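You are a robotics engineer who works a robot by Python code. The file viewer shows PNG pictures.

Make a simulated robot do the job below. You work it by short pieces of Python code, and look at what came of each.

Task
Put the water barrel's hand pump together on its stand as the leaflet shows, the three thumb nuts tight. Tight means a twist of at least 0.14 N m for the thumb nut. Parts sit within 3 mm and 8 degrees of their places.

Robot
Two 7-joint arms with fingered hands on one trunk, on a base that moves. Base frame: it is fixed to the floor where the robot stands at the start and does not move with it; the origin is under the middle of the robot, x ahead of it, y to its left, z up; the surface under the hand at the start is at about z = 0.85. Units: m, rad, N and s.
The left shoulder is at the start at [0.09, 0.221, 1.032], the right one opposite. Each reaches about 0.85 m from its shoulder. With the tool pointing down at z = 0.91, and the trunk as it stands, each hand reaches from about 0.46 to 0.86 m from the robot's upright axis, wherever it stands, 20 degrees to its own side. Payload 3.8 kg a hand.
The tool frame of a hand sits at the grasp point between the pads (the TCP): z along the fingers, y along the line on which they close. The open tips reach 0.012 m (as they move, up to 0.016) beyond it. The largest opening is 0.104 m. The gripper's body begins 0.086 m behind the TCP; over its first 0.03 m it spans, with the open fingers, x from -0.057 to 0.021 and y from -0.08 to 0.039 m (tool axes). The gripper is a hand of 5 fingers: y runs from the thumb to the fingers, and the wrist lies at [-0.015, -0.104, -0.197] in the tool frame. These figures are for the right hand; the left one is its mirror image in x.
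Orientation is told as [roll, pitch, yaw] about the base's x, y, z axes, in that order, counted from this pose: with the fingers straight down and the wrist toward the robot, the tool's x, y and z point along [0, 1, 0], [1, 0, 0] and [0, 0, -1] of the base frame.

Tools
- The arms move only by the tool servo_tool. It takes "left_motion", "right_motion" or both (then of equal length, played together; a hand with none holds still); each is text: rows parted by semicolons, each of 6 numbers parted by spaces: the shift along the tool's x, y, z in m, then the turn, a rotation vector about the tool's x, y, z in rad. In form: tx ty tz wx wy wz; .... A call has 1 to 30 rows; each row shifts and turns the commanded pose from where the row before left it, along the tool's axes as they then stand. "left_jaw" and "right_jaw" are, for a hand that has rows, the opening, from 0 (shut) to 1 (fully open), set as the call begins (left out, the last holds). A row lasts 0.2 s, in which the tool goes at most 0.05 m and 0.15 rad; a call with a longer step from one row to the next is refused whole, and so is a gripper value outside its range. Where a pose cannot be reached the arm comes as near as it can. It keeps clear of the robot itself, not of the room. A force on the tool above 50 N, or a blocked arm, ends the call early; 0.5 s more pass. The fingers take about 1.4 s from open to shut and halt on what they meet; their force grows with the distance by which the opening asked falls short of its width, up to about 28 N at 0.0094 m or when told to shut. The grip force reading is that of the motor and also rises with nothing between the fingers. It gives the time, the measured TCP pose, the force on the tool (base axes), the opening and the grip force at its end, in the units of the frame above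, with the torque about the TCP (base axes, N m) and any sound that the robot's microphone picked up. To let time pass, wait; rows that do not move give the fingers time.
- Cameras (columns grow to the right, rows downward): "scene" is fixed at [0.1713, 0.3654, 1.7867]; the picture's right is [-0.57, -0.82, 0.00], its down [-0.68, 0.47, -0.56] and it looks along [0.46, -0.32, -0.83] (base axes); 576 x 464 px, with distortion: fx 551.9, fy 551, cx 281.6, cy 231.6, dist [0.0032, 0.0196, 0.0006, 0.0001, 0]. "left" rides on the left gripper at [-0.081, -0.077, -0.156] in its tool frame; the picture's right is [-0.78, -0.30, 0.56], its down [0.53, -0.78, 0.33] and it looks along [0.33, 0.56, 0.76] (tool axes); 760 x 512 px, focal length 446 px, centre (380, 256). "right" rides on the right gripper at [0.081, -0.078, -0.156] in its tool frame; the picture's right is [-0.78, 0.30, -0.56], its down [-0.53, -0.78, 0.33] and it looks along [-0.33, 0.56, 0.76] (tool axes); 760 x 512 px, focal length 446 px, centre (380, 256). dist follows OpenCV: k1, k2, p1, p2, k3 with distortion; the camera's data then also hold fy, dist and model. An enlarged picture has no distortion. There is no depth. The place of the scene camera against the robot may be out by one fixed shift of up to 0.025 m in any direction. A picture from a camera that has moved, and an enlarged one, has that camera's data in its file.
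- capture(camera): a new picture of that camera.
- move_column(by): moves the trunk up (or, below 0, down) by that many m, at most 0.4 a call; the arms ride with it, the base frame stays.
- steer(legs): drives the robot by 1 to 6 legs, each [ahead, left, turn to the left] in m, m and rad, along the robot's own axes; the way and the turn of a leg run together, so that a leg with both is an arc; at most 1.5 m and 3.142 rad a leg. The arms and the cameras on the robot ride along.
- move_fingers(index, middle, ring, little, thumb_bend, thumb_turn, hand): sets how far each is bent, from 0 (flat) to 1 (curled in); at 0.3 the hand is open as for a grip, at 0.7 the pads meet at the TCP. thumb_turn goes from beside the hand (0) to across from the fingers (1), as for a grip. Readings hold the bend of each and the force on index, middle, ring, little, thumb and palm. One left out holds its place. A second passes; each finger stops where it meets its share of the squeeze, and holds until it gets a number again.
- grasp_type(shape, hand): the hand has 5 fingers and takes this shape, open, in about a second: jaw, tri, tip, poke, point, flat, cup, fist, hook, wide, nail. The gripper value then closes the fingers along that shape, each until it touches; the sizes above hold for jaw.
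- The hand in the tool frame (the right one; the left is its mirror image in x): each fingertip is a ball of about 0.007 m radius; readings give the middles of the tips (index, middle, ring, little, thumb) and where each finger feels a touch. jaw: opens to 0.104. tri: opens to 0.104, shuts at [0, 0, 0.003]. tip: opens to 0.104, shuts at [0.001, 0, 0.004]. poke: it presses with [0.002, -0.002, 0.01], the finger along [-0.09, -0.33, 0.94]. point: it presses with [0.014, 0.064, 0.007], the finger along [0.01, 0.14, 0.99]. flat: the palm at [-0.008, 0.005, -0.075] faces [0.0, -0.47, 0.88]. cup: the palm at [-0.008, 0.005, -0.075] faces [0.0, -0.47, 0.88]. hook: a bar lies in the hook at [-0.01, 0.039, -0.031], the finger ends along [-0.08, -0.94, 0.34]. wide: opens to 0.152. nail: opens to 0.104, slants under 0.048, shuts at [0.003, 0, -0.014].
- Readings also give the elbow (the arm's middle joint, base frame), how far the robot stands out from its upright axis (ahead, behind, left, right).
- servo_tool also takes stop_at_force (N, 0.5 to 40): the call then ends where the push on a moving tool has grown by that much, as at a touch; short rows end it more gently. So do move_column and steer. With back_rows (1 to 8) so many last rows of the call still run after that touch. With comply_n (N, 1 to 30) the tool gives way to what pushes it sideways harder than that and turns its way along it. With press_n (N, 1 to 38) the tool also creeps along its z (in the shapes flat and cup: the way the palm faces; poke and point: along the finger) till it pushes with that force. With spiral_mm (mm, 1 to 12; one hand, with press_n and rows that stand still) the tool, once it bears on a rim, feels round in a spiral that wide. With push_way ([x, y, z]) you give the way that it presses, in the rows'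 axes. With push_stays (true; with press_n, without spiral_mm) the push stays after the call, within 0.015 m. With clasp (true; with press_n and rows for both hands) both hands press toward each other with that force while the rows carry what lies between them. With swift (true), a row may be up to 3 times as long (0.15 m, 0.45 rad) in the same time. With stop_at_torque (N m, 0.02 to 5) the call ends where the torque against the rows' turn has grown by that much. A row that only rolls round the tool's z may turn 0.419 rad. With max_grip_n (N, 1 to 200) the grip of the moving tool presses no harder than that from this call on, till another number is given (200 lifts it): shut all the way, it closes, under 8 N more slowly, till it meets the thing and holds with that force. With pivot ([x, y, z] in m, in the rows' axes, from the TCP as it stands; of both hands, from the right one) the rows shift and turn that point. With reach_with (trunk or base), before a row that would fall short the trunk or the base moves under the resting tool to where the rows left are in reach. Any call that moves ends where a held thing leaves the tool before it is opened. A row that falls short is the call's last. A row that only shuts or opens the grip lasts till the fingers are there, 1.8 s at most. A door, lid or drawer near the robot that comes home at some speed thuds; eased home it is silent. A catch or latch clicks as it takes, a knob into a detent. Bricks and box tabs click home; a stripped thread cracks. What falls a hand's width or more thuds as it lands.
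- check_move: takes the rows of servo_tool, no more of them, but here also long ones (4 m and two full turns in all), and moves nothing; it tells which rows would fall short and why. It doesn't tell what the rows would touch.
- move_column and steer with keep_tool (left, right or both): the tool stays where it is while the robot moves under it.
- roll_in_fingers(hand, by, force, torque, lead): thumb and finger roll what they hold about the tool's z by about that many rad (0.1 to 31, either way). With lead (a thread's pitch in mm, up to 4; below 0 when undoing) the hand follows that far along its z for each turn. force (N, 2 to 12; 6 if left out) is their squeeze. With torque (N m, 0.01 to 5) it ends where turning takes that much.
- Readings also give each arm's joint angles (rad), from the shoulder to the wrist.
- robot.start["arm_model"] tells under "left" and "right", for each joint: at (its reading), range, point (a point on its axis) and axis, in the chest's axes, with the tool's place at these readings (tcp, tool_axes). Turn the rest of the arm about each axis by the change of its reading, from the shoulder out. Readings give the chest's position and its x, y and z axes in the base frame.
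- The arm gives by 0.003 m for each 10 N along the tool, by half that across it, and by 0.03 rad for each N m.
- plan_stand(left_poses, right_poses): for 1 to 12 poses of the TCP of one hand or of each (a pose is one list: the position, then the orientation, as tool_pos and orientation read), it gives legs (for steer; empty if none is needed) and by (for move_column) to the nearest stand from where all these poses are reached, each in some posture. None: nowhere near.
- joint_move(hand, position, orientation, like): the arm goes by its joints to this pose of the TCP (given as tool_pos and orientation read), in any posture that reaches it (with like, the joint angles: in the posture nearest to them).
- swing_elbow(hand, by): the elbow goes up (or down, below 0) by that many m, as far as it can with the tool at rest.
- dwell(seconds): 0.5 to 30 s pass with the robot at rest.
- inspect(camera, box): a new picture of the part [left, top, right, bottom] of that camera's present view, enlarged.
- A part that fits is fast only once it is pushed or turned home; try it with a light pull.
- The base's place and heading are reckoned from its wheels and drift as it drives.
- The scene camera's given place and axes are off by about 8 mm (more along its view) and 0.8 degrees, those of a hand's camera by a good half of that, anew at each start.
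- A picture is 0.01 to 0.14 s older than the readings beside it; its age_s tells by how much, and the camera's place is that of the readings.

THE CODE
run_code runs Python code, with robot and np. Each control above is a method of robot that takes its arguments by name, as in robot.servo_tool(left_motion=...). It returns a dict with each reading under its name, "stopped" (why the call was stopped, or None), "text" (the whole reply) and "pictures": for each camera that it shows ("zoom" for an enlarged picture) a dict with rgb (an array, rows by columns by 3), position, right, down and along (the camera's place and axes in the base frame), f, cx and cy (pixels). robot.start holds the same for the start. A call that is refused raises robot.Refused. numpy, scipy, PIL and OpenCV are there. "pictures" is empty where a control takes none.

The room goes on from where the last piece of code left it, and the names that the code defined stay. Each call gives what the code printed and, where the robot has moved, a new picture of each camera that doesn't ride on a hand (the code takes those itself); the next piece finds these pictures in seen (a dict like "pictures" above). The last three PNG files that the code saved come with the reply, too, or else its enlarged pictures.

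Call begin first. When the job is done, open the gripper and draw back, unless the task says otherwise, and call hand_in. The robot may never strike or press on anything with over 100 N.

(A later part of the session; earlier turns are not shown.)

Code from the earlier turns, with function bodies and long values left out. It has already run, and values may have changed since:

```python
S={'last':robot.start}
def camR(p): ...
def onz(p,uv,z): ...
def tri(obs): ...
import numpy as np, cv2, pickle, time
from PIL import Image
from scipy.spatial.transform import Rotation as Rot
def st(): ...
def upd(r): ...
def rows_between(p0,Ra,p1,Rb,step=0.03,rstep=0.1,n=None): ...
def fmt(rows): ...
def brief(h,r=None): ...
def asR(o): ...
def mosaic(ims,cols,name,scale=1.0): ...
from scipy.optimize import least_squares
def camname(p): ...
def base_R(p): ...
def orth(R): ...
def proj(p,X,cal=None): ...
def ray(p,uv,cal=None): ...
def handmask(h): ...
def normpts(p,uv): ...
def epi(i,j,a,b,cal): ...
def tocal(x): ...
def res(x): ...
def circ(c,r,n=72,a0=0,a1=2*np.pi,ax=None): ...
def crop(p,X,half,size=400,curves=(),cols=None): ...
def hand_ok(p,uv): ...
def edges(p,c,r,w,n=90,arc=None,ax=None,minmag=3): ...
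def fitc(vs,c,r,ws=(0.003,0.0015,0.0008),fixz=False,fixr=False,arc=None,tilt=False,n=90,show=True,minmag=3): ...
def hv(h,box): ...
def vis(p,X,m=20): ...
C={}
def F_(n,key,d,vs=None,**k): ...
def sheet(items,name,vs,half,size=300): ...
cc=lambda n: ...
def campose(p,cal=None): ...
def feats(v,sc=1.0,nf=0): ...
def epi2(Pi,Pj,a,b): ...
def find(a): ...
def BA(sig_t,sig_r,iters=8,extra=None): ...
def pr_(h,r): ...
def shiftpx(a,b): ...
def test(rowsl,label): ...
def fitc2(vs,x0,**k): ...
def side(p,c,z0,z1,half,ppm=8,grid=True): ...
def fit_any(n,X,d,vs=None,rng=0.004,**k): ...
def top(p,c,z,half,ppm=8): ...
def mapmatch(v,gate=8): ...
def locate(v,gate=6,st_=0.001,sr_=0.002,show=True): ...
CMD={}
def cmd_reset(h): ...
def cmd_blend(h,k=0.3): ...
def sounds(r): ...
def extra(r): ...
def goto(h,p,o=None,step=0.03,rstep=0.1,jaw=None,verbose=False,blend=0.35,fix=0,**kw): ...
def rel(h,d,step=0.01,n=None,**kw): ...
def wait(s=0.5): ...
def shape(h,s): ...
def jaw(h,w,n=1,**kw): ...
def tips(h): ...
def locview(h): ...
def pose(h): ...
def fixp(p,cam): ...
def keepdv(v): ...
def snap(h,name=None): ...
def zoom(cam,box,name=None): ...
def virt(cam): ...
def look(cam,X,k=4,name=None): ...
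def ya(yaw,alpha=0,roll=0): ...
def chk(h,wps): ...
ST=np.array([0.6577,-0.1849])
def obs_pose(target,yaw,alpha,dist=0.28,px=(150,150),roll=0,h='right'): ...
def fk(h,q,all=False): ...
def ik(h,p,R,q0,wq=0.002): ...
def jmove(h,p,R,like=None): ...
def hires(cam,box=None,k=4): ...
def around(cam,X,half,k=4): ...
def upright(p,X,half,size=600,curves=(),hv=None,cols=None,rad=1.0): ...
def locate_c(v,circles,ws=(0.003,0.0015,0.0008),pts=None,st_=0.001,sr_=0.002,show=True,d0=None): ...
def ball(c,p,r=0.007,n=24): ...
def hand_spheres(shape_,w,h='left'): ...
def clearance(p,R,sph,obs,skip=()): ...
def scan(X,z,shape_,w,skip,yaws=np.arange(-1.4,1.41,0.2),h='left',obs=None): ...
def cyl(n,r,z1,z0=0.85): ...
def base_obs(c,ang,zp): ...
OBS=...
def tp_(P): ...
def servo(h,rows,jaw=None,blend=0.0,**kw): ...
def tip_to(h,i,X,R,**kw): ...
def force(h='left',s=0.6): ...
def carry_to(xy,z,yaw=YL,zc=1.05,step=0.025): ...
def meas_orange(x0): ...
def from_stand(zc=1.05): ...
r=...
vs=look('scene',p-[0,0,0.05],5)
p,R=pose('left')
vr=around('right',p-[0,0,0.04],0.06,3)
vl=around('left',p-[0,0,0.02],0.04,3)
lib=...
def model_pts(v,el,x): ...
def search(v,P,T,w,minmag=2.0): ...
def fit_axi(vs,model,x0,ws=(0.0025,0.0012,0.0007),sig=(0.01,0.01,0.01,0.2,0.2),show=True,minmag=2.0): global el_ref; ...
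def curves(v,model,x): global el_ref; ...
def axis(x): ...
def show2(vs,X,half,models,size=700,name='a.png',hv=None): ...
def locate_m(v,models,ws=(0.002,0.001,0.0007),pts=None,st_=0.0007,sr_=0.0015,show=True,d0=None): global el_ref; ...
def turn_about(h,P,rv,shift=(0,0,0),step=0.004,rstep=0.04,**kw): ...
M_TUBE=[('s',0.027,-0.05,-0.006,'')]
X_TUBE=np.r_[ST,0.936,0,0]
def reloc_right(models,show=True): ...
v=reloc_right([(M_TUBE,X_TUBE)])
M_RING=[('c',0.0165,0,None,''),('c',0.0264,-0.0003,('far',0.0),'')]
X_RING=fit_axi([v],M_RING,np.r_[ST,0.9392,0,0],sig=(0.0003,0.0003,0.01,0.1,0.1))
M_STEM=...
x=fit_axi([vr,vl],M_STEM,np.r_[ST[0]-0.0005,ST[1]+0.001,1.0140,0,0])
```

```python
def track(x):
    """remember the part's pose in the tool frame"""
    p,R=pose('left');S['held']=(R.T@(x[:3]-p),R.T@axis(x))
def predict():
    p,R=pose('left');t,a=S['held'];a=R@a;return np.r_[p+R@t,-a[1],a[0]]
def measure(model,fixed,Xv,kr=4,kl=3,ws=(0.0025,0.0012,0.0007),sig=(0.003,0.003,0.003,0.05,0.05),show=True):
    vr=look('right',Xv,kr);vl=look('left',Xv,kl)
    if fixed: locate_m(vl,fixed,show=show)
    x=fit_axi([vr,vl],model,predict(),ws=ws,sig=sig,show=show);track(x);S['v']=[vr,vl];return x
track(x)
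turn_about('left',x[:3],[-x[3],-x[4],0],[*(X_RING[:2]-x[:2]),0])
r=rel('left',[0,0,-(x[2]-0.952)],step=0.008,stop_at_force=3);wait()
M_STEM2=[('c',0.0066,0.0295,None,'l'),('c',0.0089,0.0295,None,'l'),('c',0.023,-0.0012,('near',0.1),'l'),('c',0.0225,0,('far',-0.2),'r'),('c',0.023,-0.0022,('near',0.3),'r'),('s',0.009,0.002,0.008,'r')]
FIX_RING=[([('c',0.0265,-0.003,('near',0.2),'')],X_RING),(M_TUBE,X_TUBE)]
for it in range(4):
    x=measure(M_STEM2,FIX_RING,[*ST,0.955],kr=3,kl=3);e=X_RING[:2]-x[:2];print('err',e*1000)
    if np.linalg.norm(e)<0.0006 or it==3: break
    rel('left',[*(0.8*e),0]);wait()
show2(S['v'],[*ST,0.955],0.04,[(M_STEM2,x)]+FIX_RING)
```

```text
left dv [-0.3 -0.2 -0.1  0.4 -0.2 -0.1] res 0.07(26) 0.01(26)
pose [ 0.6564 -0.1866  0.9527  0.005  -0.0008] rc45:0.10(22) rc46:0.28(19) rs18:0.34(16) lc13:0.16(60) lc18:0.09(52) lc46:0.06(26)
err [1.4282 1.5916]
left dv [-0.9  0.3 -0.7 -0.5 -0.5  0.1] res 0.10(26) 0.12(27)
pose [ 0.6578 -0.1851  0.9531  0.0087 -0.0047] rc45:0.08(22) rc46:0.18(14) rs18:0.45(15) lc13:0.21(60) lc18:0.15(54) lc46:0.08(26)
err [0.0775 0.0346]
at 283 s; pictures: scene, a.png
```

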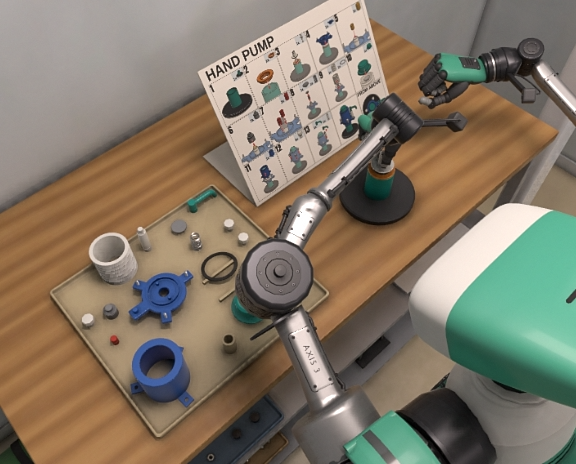

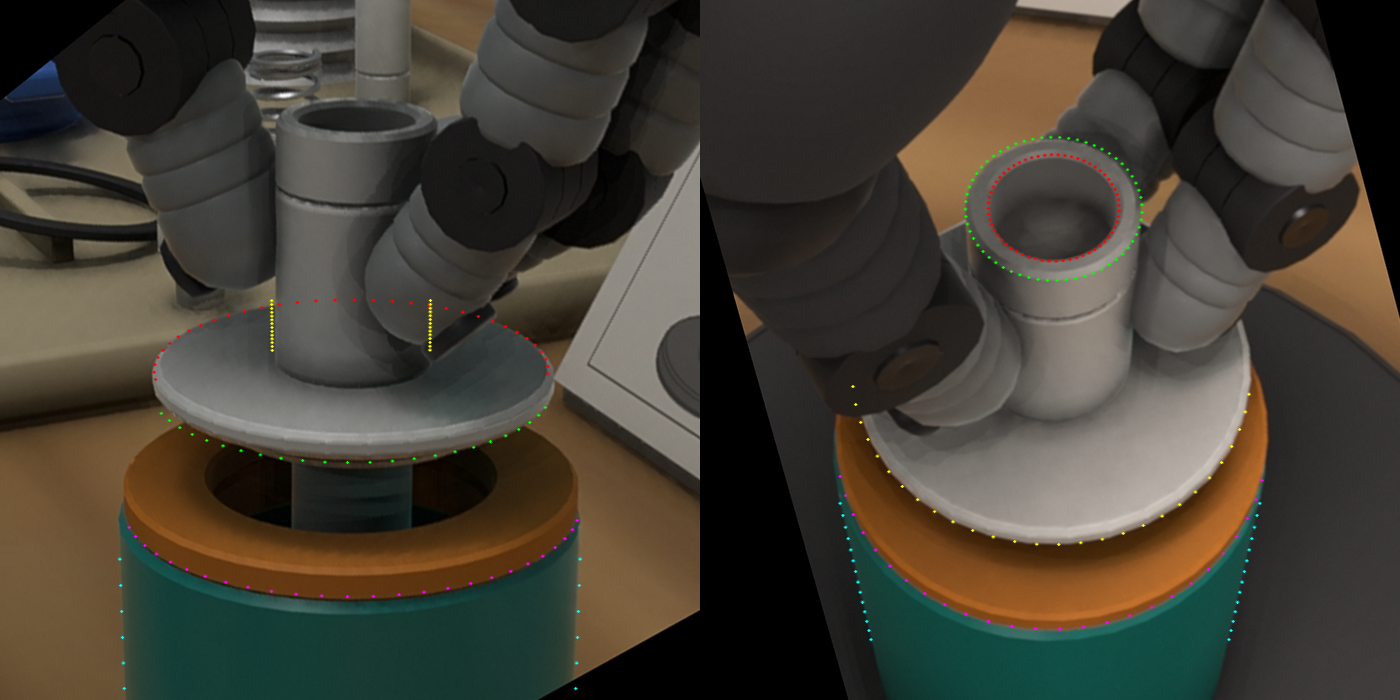

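```python
r=rel('left',[0,0,-0.013],step=0.002,stop_at_force=2.5);print(brief('left'),force())
M_STEM3=[('c',0.0066,0.0298,None,'lr'),('c',0.0089,0.0292,('far',0.0),'lr'),('c',0.023,-0.0012,('near',0.1),'l'),('c',0.023,-0.0015,('near',0.1),'r')]
x=measure(M_STEM3,FIX_RING,[*ST,0.95],kr=3,kl=3)
show2(S['v'],[*ST,0.95],0.04,[(M_STEM3,x)])
```

```text
>> stopped in row 7 (left hand) : the force on the tool changed by as much as was asked; the commanded pose now lies on the row's line, as far along as the tool got
left pos [ 0.6605 -0.1871  0.9595] rpy [-0.006  0.021 -0.602] F [-0.5, 0.0, 0.8] T [0.01, -0.01, 0.04] w 0.0117 grip 5.4 ff [3.5, 3.7, 0.1, 0.0, 5.7, 0.0] stop=stopped in row 7 (left hand): the force on the tool changed by as much as was asked; the commanded pose now lies on the row's line, as far along as the tool got [-0.07 -0.32  0.29]
left dv [ 0.4  0.  -0.2 -0.4  0.4  0.2] res 0.31(24) 0.06(27)
pose [ 0.6589 -0.1839  0.9423  0.006  -0.0451] rc13:0.24(49) rc18:0.19(28) rc46:0.27(21) lc13:0.20(60) lc18:0.09(30) lc46:0.13(26)
at 286 s; pictures: scene, a.png
```

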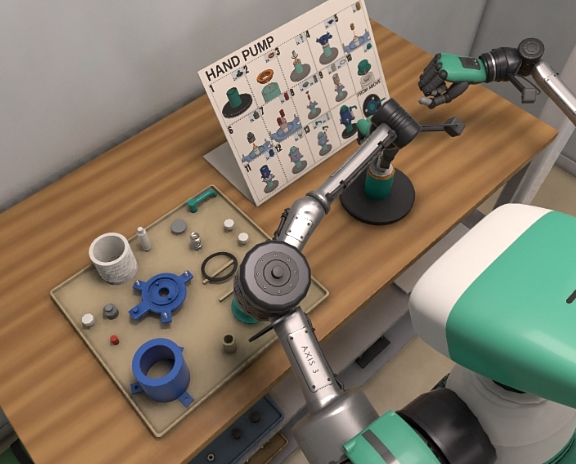

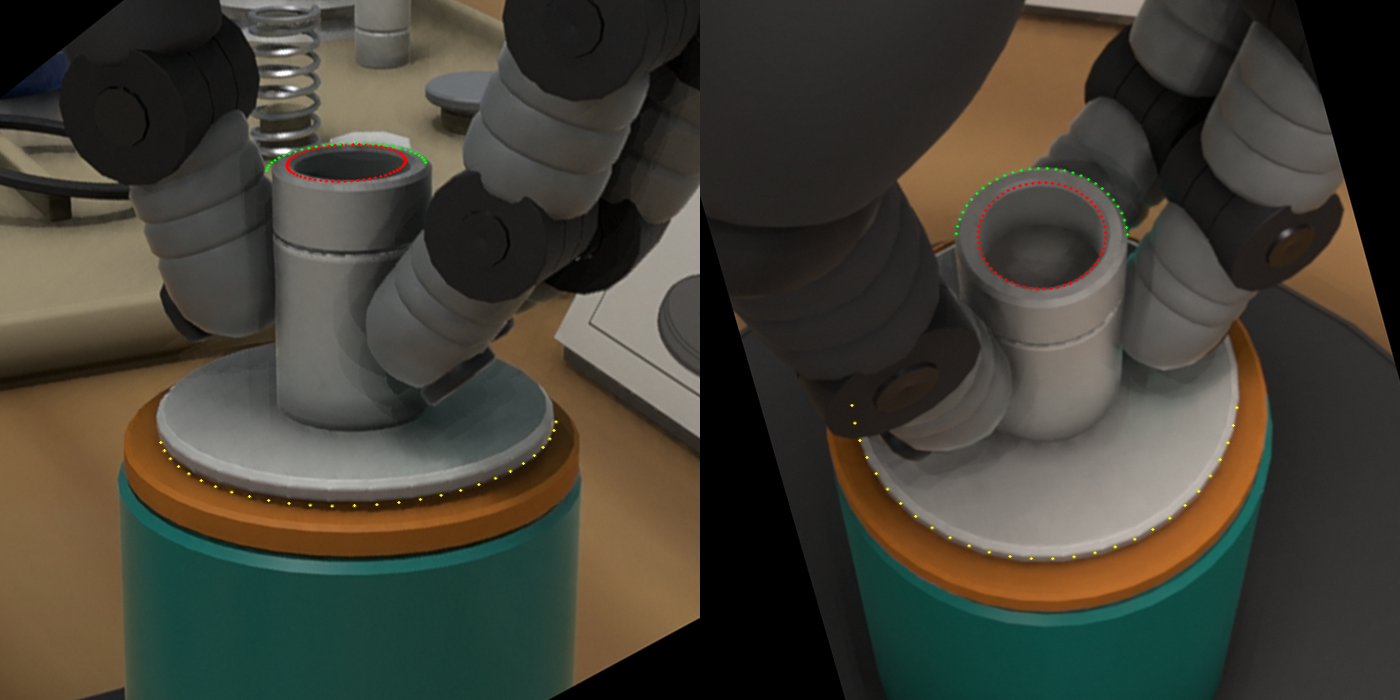

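```python
jaw('left',0.036);wait()
rel('left',[0,0,0.045],step=0.01);wait()
vr=look('right',[*ST,0.95],4);vl=look('left',[*ST,0.95],4);locate_m(vl,FIX_RING)
x=fit_axi([vr,vl],M_STEM3,np.r_[X_RING[:2],0.9425,0,0],ws=(0.0012,0.0007))
X_STEM=x
mosaic([upright(vr,[*ST,0.95],0.035,700,curves(vr,M_STEM3,x)),upright(vl,[*ST,0.95],0.035,700,curves(vl,M_STEM3,x))],2,'a.png')
```

```text
left dv [ 0.7 -0.3 -0.5 -0.2  0.9 -0. ] res 0.35(23) 0.06(27)
pose [ 0.6584 -0.1842  0.9425  0.0118 -0.0391] rc13:0.29(45) rc18:0.30(23) rc46:0.35(24) lc13:0.22(60) lc18:0.04(30) lc46:0.04(28)
at 291 s; pictures: scene, a.png
```

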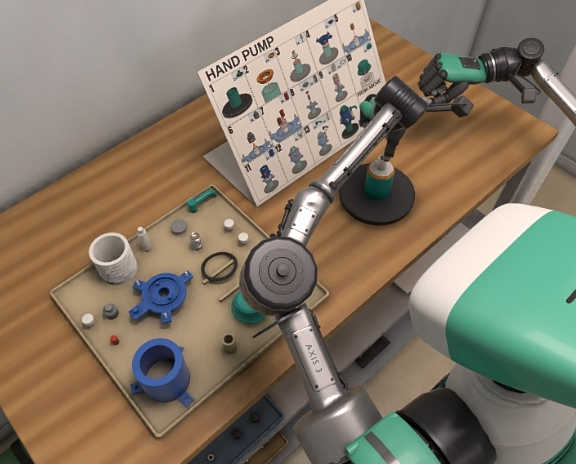

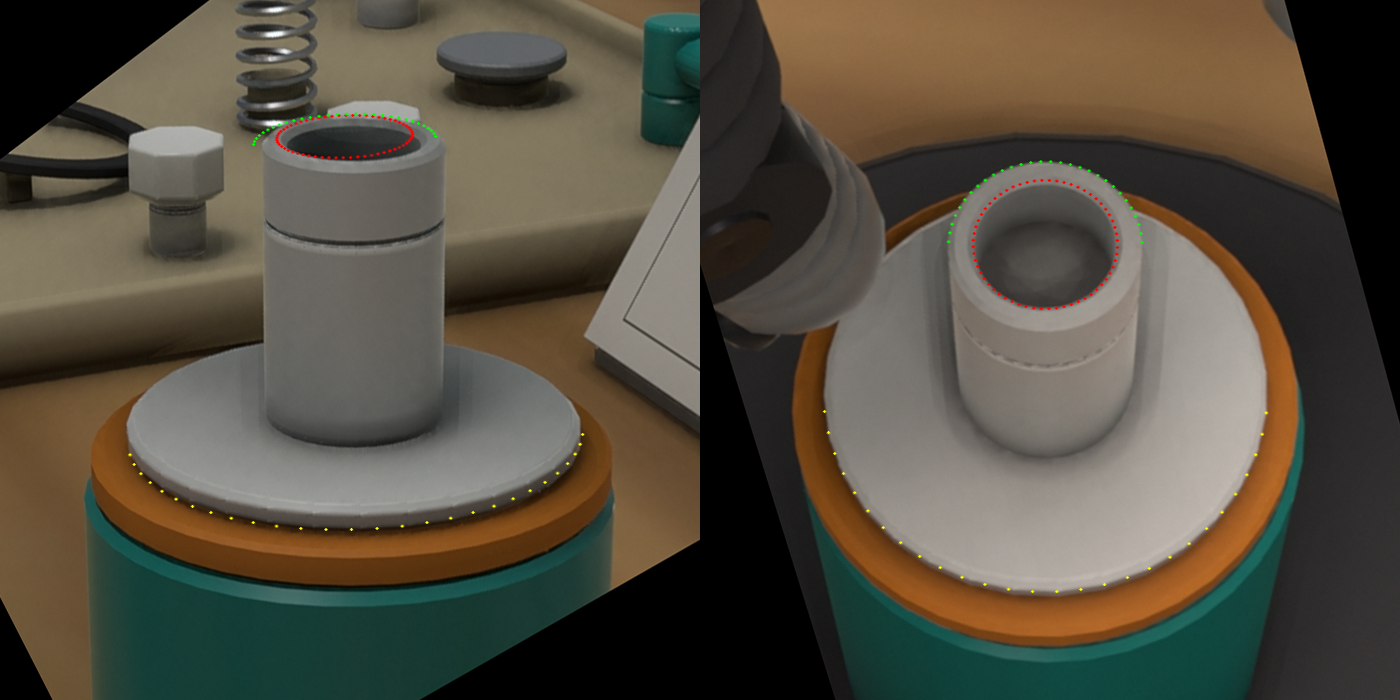

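```python
X_STEM=np.r_[0.6581,-0.1844,0.9425,0,0]
X=C['base_hole'][:2]
scan(X,0.884,'tri',0.094,['base'],np.radians([-55,-49,-43,-3,3,9]))
scan(X,0.884,'tri',0.094,[],np.radians([-55,-49,-43,-3,3,9]))
from_stand();goto('left',[*X,1.02],[0,0,np.radians(3)]);jaw('left',0.094);wait();cmd_blend('left',0.4)
print(st()['left_width'],st()['left_fingertips'])
goto('left',[*X,0.92],step=0.015,verbose=True);wait();cmd_blend('left',0.3)
r=goto('left',[*X,0.8842],step=0.004,stop_at_force=2,verbose=True);wait()
v=snap('left')
T=tips('left');print(T[[0,1,4]])
Image.fromarray(upright(v,[*X,0.885],0.09,800,[cc('base_out'),cc('base_rim')]+[ball(T[i],v) for i in (0,1,4)])).save('a.png')
```

```text
yaw -1.0 oring 29 bellows 32 spring 49 | yaw -0.9 bellows 30 oring 33 spring 48 | yaw -0.8 bellows 28 oring 38 housing 48 | yaw -0.1 bellows 24 housing 43 riser 51 | yaw 0.1 bellows 21 housing 46 riser 51 | yaw 0.2 bellows 20 housing 50 riser 52 | 
yaw -1.0 base 1 oring 29 bellows 32 | yaw -0.9 base 5 bellows 30 oring 33 | yaw -0.8 base 3 bellows 28 oring 38 | yaw -0.1 base 1 bellows 24 housing 43 | yaw 0.1 base 5 bellows 21 housing 46 | yaw 0.2 base 3 bellows 20 housing 50 | 
0.0953 [[-0.0087, 0.0544, 0.004], [0.009, 0.0536, 0.0035], [0.025, -0.0076, -0.0549], [0.036, -0.0079, -0.0625], [-0.0007, -0.0551, 0.0031]]
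left pos [0.6883 0.2939 0.9195] rpy [ 0.002 -0.001  0.052] F [-0.5, 0.3, -0.6] T [0.06, -0.01, 0.0] w 0.0953 grip 0.0 ff [0.0, 0.0, 0.0, 0.0, 0.0, 0.0] stop=None
left pos [0.6911 0.2944 0.882 ] rpy [ 0.002 -0.001  0.052] F [-0.5, -0.8, -0.3] T [-0.02, 0.02, 0.03] w 0.0953 grip 0.0 ff [0.0, 0.0, 0.0, 0.0, 0.0, 0.0] stop=None
[[0.744  0.2907 0.878 ]
 [0.7423 0.3083 0.8786]
 [0.6342 0.2927 0.8788]]
at 304 s; pictures: scene, a.png
```

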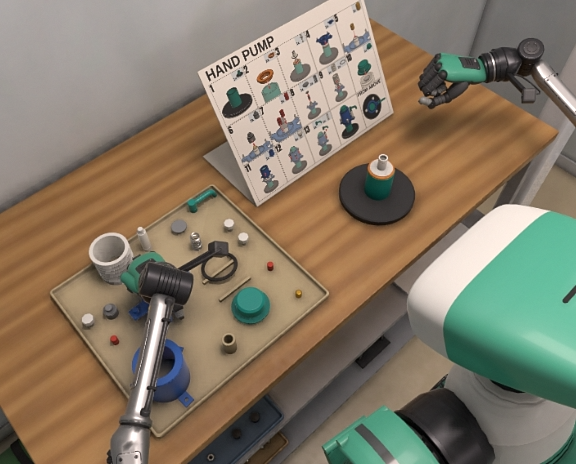

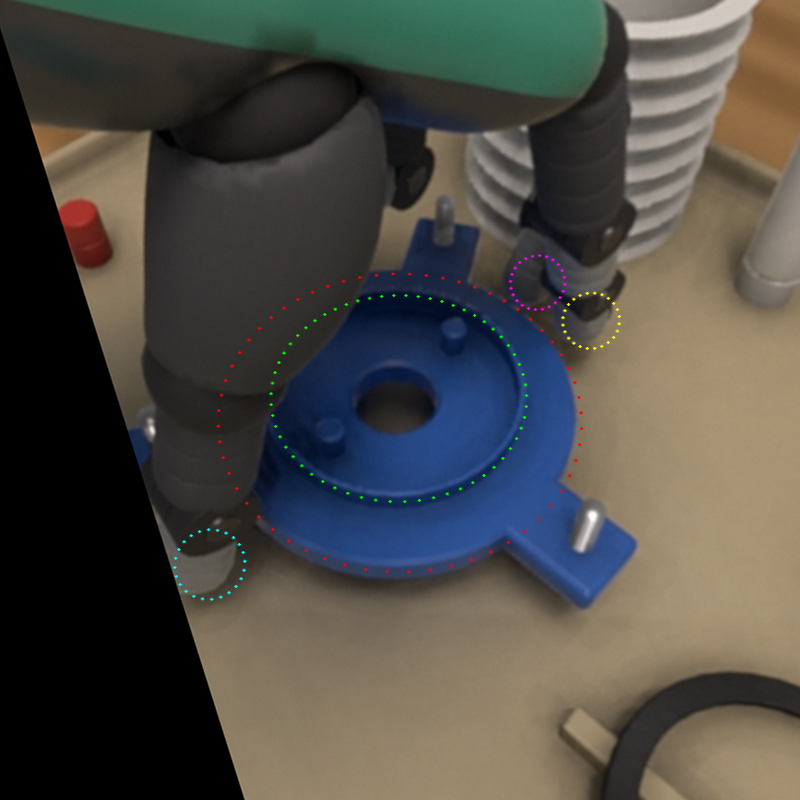

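```python
rel('left',[-0.001,0.001,0.0018]);wait();print(pose('left')[0])
r=jaw('left',0.0,max_grip_n=10);print(brief('left'),r['left_fingertips'],r.get('left_touch'));print(force())
r=rel('left',[0,0,0.015],step=0.004,stop_at_force=5);print(brief('left'),force())
r=rel('left',[0,0,0.06],step=0.012);print(brief('left'),force())
v=snap('left');p=pose('left')[0]
Image.fromarray(upright(v,p,0.09,800)).save('a.png')
```

```text
[0.6871 0.2988 0.8857]
left pos [0.6891 0.2967 0.8855] rpy [-0.001 -0.003  0.054] F [0.0, 0.6, 0.1] T [-0.02, 0.01, 0.02] w 0.0790 grip 5.5 ff [0.6, 0.1, 0.0, 0.0, 0.5, 0.0] stop=None [[-0.0089, 0.0442, 0.0039], [0.0095, 0.0467, 0.004], [0.025, -0.0076, -0.0549], [0.036, -0.0079, -0.0625], [0.0003, -0.0488, 0.0029]] [[-0.008, 0.0378, 0.0036], None, None, None, [-0.0007, -0.0426, 0.0021]]
[ 0.21  0.06 -0.11]
left pos [0.6906 0.296  0.899 ] rpy [-0.001 -0.003  0.054] F [-0.9, 0.0, -0.4] T [-0.01, -0.02, -0.03] w 0.0748 grip 9.8 ff [4.2, 4.3, 0.0, 0.0, 8.4, 0.0] stop=None [-0.32  0.   -0.99]
left pos [0.69   0.2955 0.9606] rpy [-0.001 -0.003  0.054] F [0.6, 0.1, -1.0] T [0.01, 0.02, -0.02] w 0.0748 grip 10.0 ff [4.2, 4.2, 0.0, 0.0, 8.4, 0.1] stop=None [ 0.15  0.08 -0.83]
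at 311 s; pictures: scene, a.png
```

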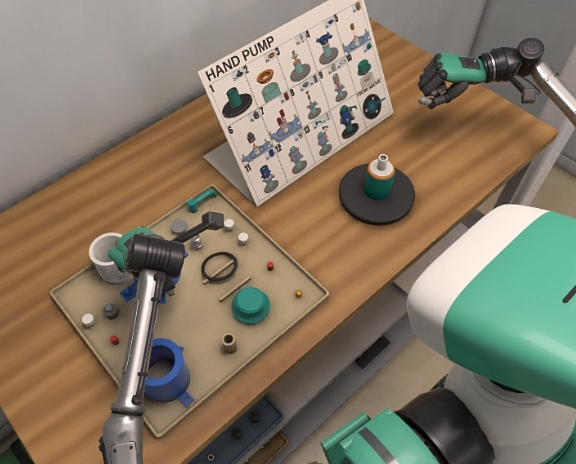

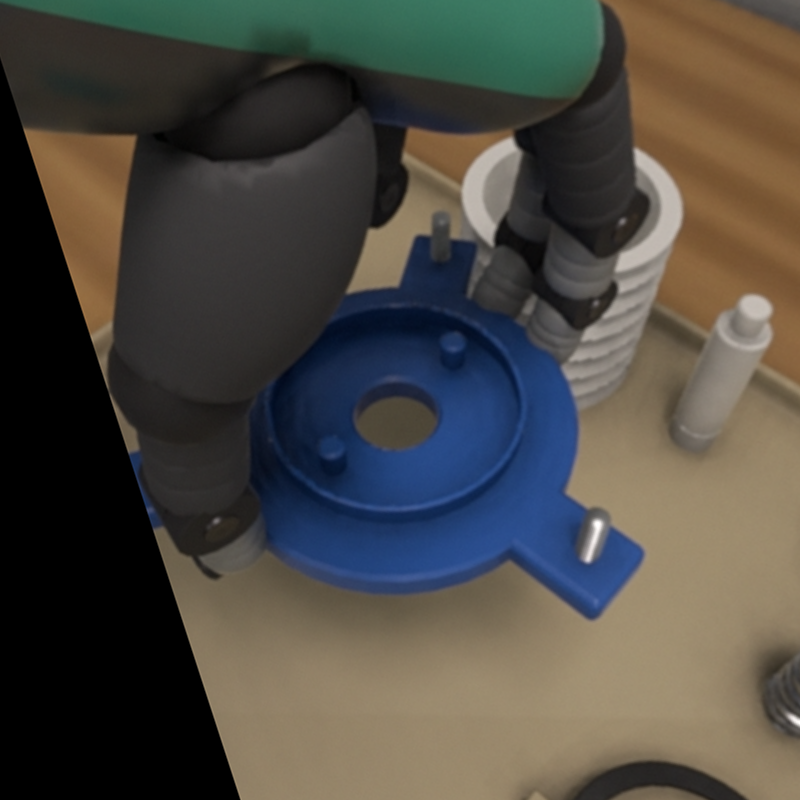

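```python
del OBS['base']
carry_to(ST,1.012,zc=1.06)
p,R=pose('left')
vr=around('right',p-[0,0,0.025],0.065,3);vl=around('left',p-[0,0,0.02],0.06,3)
locate_m(vl,FIX_RING)
M_BASE=[('c',0.00955,0,None,'l'),('c',0.0281,0.0059,('far',-0.5),'l'),('c',0.041,-0.007,('near',0.5),'l'),('s',0.031,-0.025,-0.012,'r'),('c',0.031,-0.027,('near',0.2),'r'),('c',0.041,-0.007,('near',0.4),'r')]
x=fit_axi([vr,vl],M_BASE,np.r_[p[:2],p[2]-0.002,0,0]);track(x)
show2([vr,vl],p-[0,0,0.025],0.075,[(M_BASE,x)]+FIX_RING,900)
```

```text
left pos [ 0.6586 -0.1857  1.0126] rpy [-0.001 -0.007 -0.606] F [0.3, -0.3, -0.9] T [0.02, -0.01, 0.02] w 0.0749 grip 9.7 ff [4.4, 4.2, 0.0, 0.1, 8.4, 0.0] stop=None
left dv [ 0.3  0.2 -0.4 -0.6  0.4  0.2] res 0.37(21) 0.03(27)
pose [ 0.6563 -0.1845  1.0107 -0.0713  0.0337] rs62:0.13(21) rc62:0.07(17) rc82:0.19(13) lc19:0.07(60) lc56:0.30(34) lc82:0.13(15)
at 321 s; pictures: scene, a.png
```

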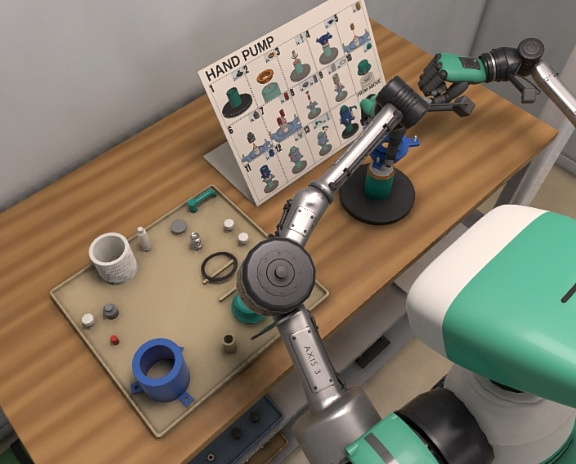

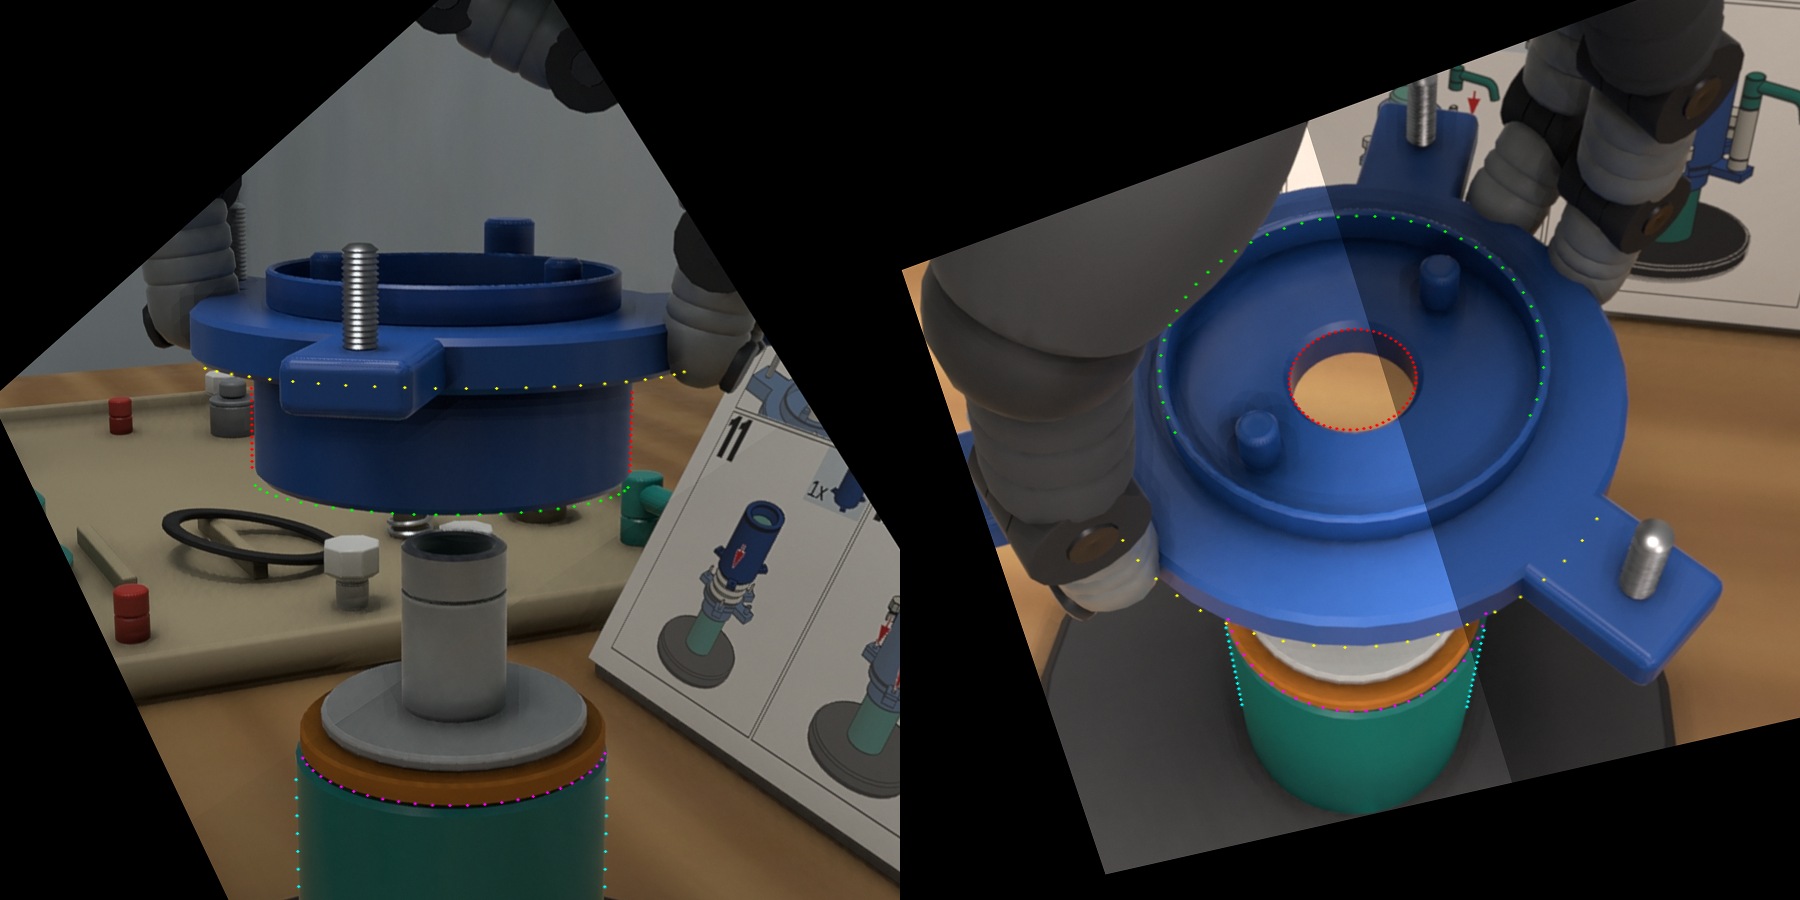

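```python
M_BASE=[('c',0.00955,0,None,'l'),('c',0.0288,0.0059,('near',0.2),'l'),('c',0.0275,0.0059,('far',0.0),'l'),('s',0.031,-0.024,-0.012,'r'),('c',0.0288,0.0059,('far',0.0),'r'),('c',0.0277,0.0062,('near',0.2),'r'),('s',0.0288,0.001,0.005,'r')]
x=fit_axi([vr,vl],M_BASE,np.r_[x[0],x[1]-0.0005,x[2],0,0],ws=(0.001,0.0006));track(x)
show2([vr,vl],p-[0,0,0.005],0.045,[(M_BASE,x)],900,hv=0.035)
print(campose(vr)[0],campose(vl)[0])
```

```text
pose [ 0.6562 -0.1848  1.0106  0.0245 -0.0072] rs62:0.05(27) rc58:0.21(18) rc55:0.14(16) rs58:0.13(19) lc19:0.14(60) lc58:0.27(18) lc55:0.28(23)
[ 0.579  -0.4429  1.0539] [ 0.5509 -0.2104  1.165 ]
at 321 s; pictures: a.png
```

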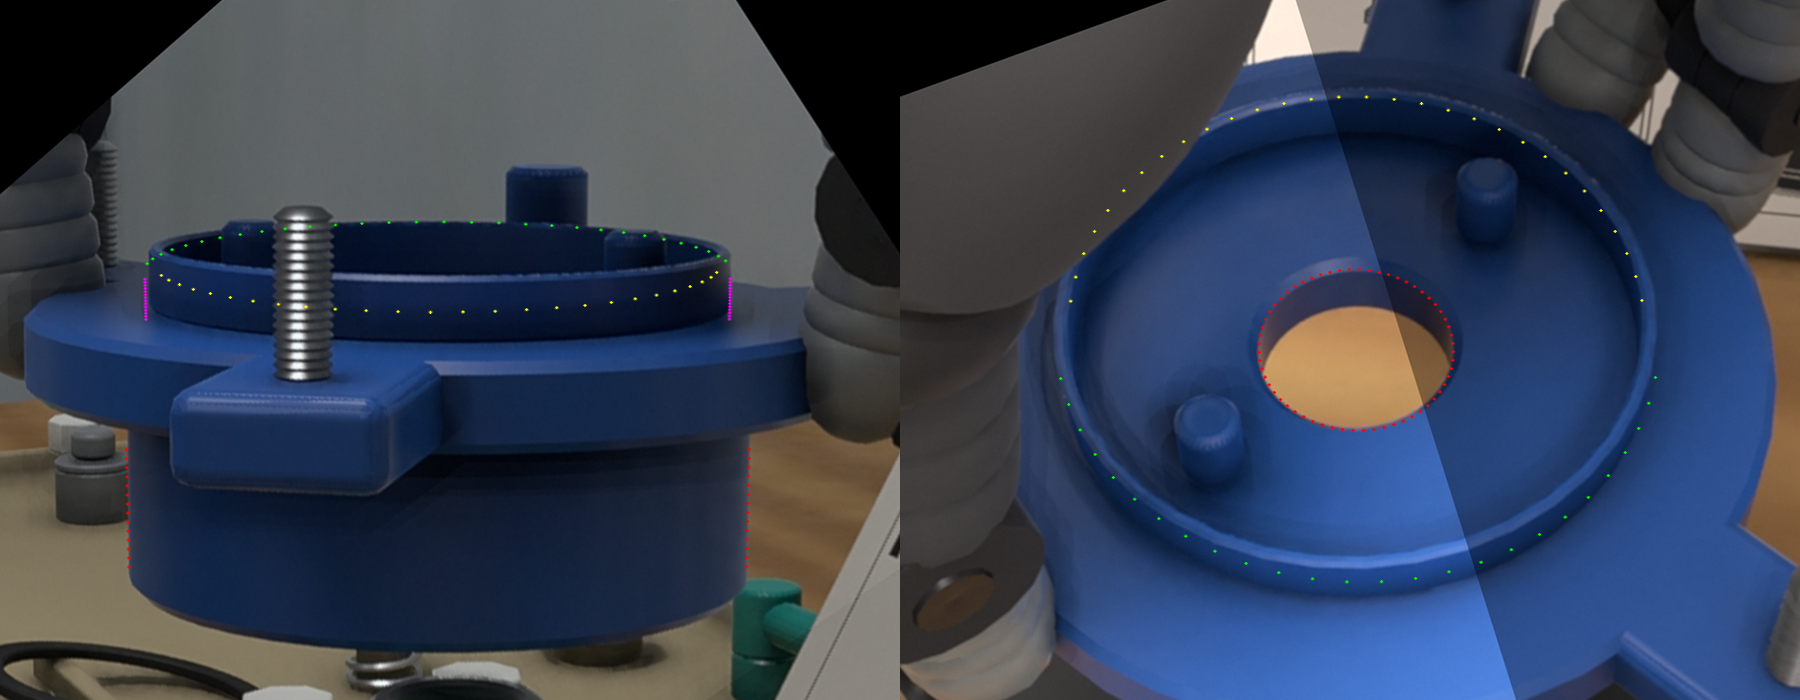

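```python
M_BASE=[('c',0.00955,0,None,'l'),('c',0.0284,0.0059,('near',0.2),'l'),('c',0.0272,0.0059,('far',0.0),'l'),('s',0.031,-0.024,-0.012,'r'),('c',0.0284,0.0062,('far',0.0),'r'),('c',0.0274,0.0064,('near',0.2),'r'),('s',0.0287,0.001,0.005,'r'),('c',0.041,-0.007,('near',0.5),'l')]
x=fit_axi([vr,vl],M_BASE,np.r_[x[0],x[1],x[2]+0.001,-0.035,0.02],ws=(0.001,0.0006));track(x)
show2([vr,vl],p-[0,0,0.005],0.045,[(M_BASE,x)],900,hv=0.035)
```

```text
pose [ 0.6564 -0.1846  1.012  -0.0293  0.0159] rs62:0.22(28) rc57:0.04(27) rc55:0.05(25) rs57:0.11(28) lc19:0.41(27) lc57:0.49(17) lc54:0.37(21) lc82:0.09(16)
at 321 s; pictures: a.png
```

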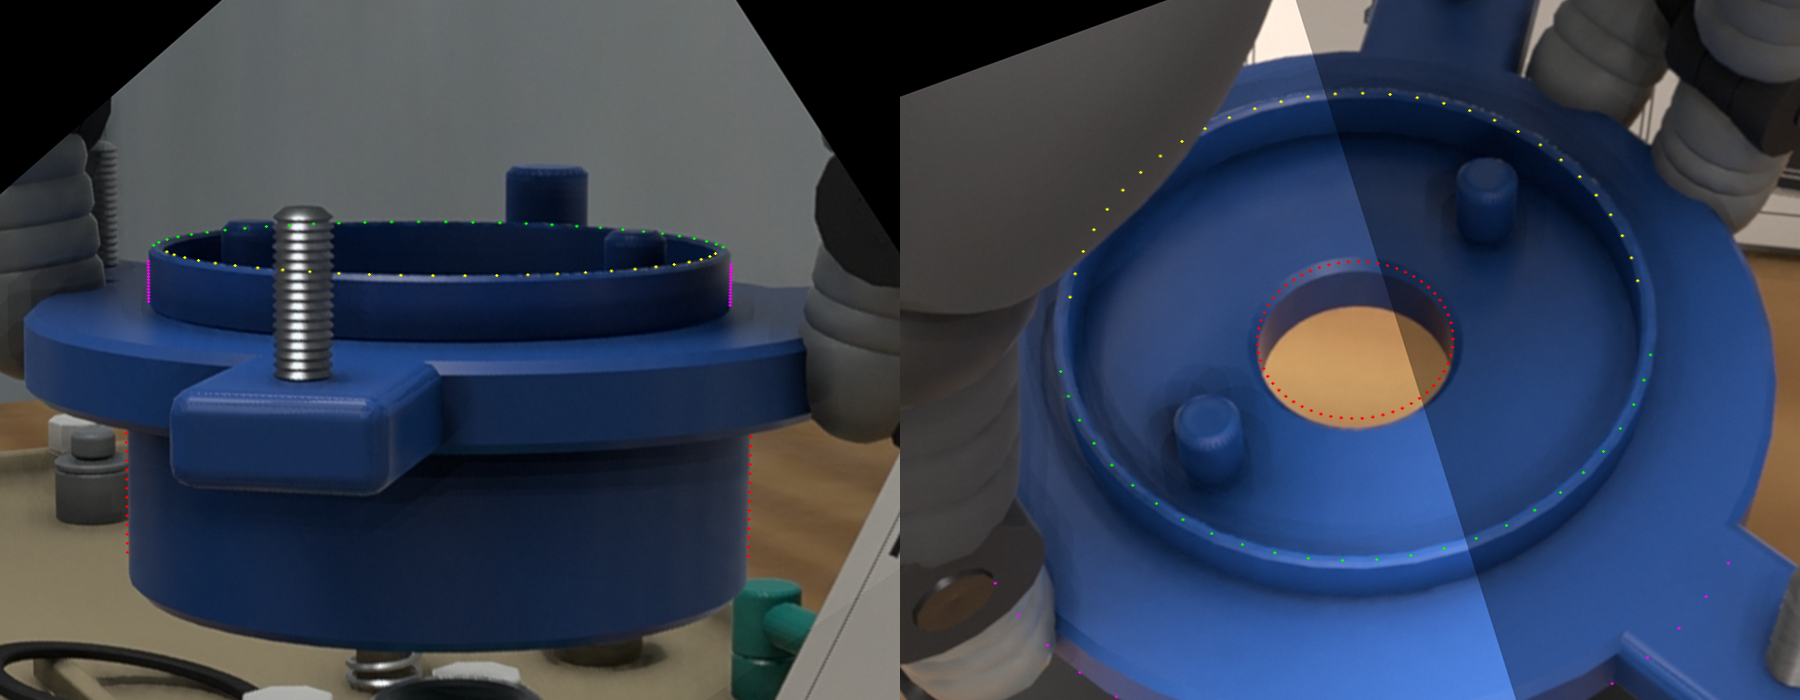

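```python
turn_about('left',x[:3],[-x[3],-x[4],0],[*(X_STEM[:2]-x[:2]),0])
r=rel('left',[0,0,-(x[2]-0.9815)],step=0.006,stop_at_force=3);wait()
FIX_T=[([('s',0.027,-0.06,-0.02,'')],X_TUBE)]
M_BASE=[('c',0.00955,-0.0008,None,'l'),('c',0.0284,0.0052,('near',0.2),'l'),('c',0.0272,0.0052,('far',0.0),'l'),('s',0.031,-0.024,-0.012,'r'),('c',0.0284,0.0062,('far',0.0),'r'),('c',0.0274,0.0064,('near',0.2),'r'),('s',0.0287,0.001,0.005,'r')]
def measure(model,fixed,Xv,half=0.04,kr=3,kl=3,ws=(0.002,0.001,0.0007),sig=(0.003,0.003,0.003,0.02,0.02),show=True,halfl=None):
    vr=around('right',Xv,half,kr) if half else look('right',Xv,kr)
    vl=around('left',Xv,halfl or half,kl) if (half or halfl) else look('left',Xv,kl)
    if fixed: locate_m(vl,fixed,show=show)
    x=fit_axi([vr,vl],model,predict(),ws=ws,sig=sig,show=show);track(x);S['v']=[vr,vl];return x
for it in range(4):
    x=measure(M_BASE,FIX_T,[*ST,0.965],half=0.04,halfl=0.05);e=X_STEM[:2]-x[:2];print('err',e*1000)
    if np.linalg.norm(e)<0.0006 or it==3: break
    rel('left',[*(0.8*e),0]);wait()
show2(S['v'],[*ST,0.965],0.06,[(M_BASE,x),([('c',0.0066,0.0298,None,'l')],X_STEM)]+FIX_T,900)
```

```text
left dv [ 0.1  0.4 -0.2 -0.5  0.1  0.1] res 0.03(23)
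pose [ 0.6573 -0.1842  0.9806  0.0186 -0.0119] rs62:0.18(18) rc57:0.11(26) rc55:0.17(22) rs57:0.07(28) lc19:0.06(56) lc57:0.10(26) lc54:0.50(24)
err [ 0.7833 -0.2339]
left dv [ 0.1  0.3 -0.2 -0.4  0.1  0.1] res 0.02(24)
pose [ 0.6575 -0.1847  0.9807  0.0167 -0.0144] rs62:0.16(19) rc57:0.10(26) rc55:0.16(23) rs57:0.07(28) lc19:0.04(58) lc57:0.11(26) lc54:0.50(24)
err [0.5885 0.329 ]
left dv [ 0.1  0.3 -0.2 -0.4  0.2  0. ] res 0.03(24)
pose [ 0.6576 -0.1847  0.9807  0.0172 -0.0146] rs62:0.20(19) rc57:0.12(25) rc55:0.17(23) rs57:0.07(28) lc19:0.04(58) lc57:0.10(26) lc54:0.52(24)
err [0.5135 0.2633]
at 325 s; pictures: scene, a.png
```

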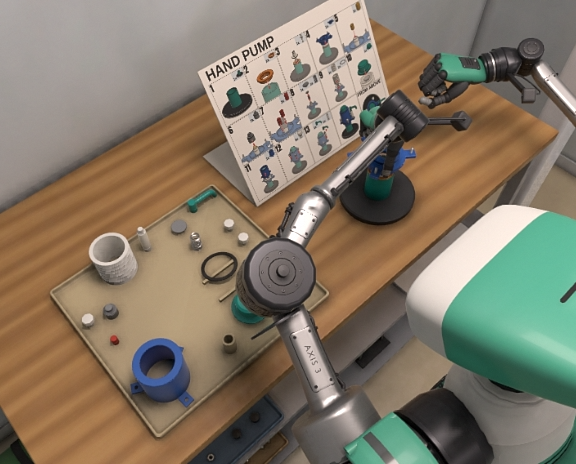

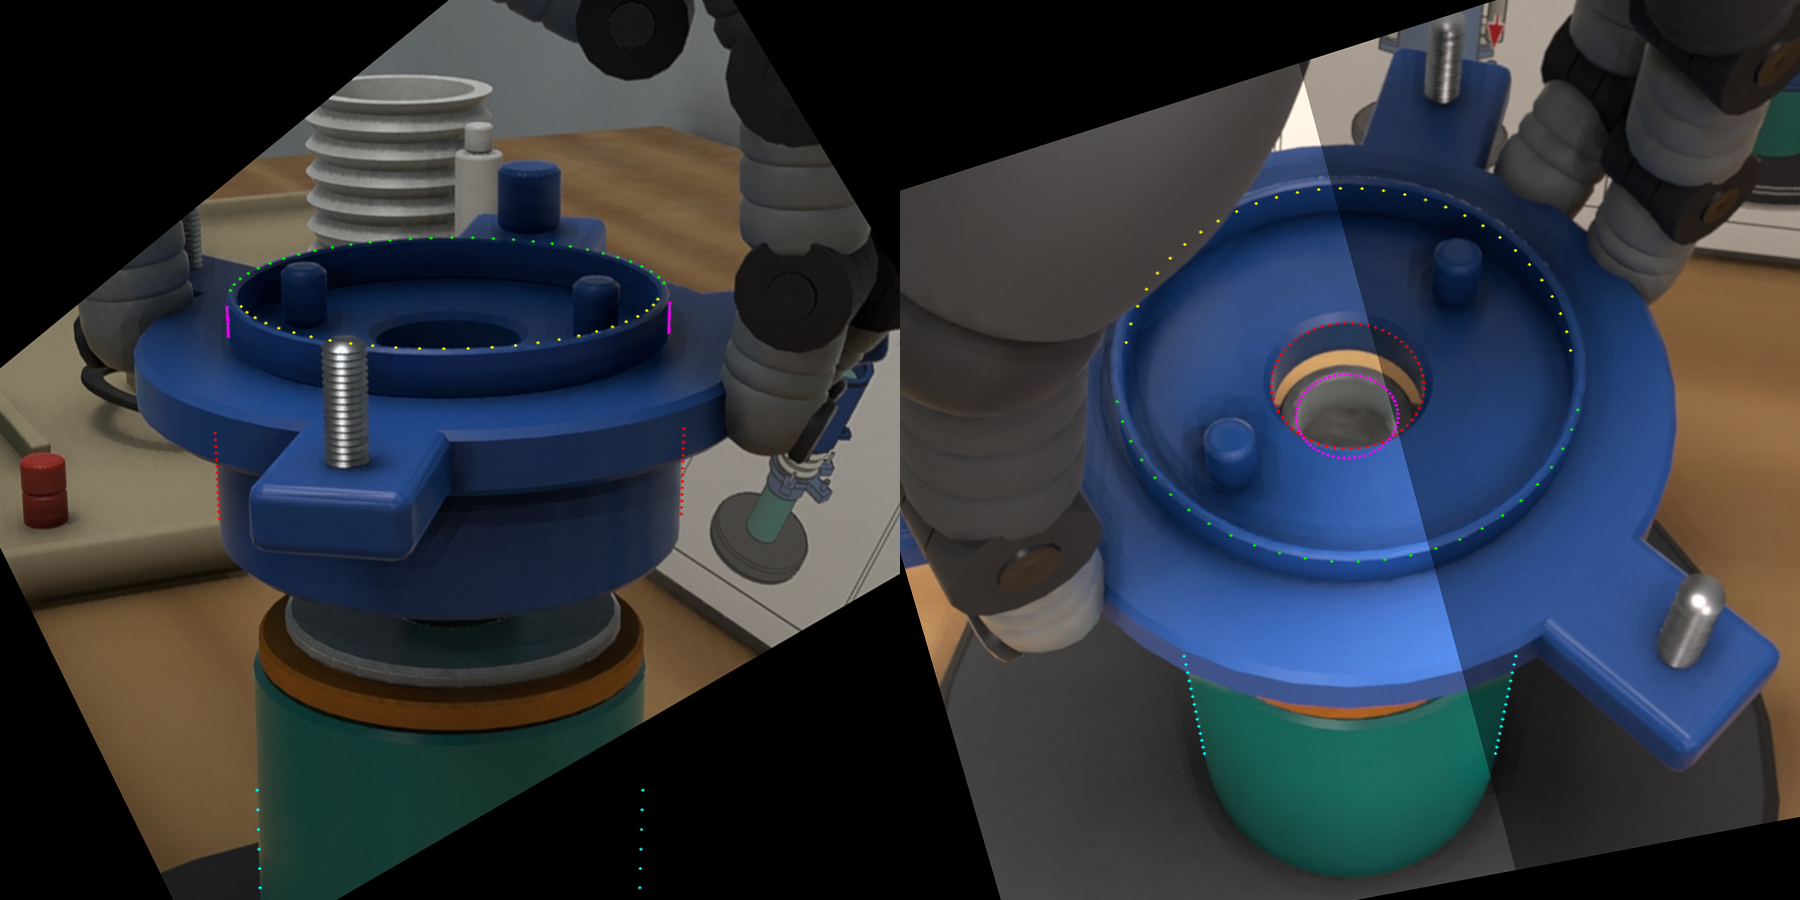

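```python
turn_about('left',x[:3],[-0.008,0.007,0],[0.0003,0.0002,0])
z0=pose('left')[0][2]
r=rel('left',[0,0,-0.034],step=0.002,stop_at_force=3);print(brief('left'),force(),'went',z0-pose('left')[0][2])
x=measure(M_BASE,FIX_T,[*ST,0.95],half=0.04,halfl=0.05)
show2(S['v'],[*ST,0.95],0.06,[(M_BASE,x)],700)
```

```text
>> stopped in row 17 (left hand) : the force on the tool changed by as much as was asked; the commanded pose now lies on the row's line, as far along as the tool got
left pos [ 0.6617 -0.1873  0.9504] rpy [ 0.025  0.003 -0.606] F [-1.0, 0.2, 0.9] T [-0.02, -0.02, -0.02] w 0.0749 grip 9.9 ff [4.2, 4.1, 0.0, 0.1, 7.9, 0.0] stop=stopped in row 17 (left hand): the force on the tool changed by as much as was asked; the commanded pose now lies on the row's line, as far along as the tool got [ 0.01  0.08 -0.24] went 0.032399999999999984
left dv [ 0.1 -0.5  0.1  0.5  0.  -0.1] res 0.06(7)
pose [ 0.6586 -0.1849  0.95    0.0195 -0.008 ] rs62:0.25(16) rc57:0.14(17) rc55:0.08(21) rs57:0.10(23) lc19:0.30(32) lc57:0.19(24) lc54:0.25(24)
at 331 s; pictures: scene, a.png
```

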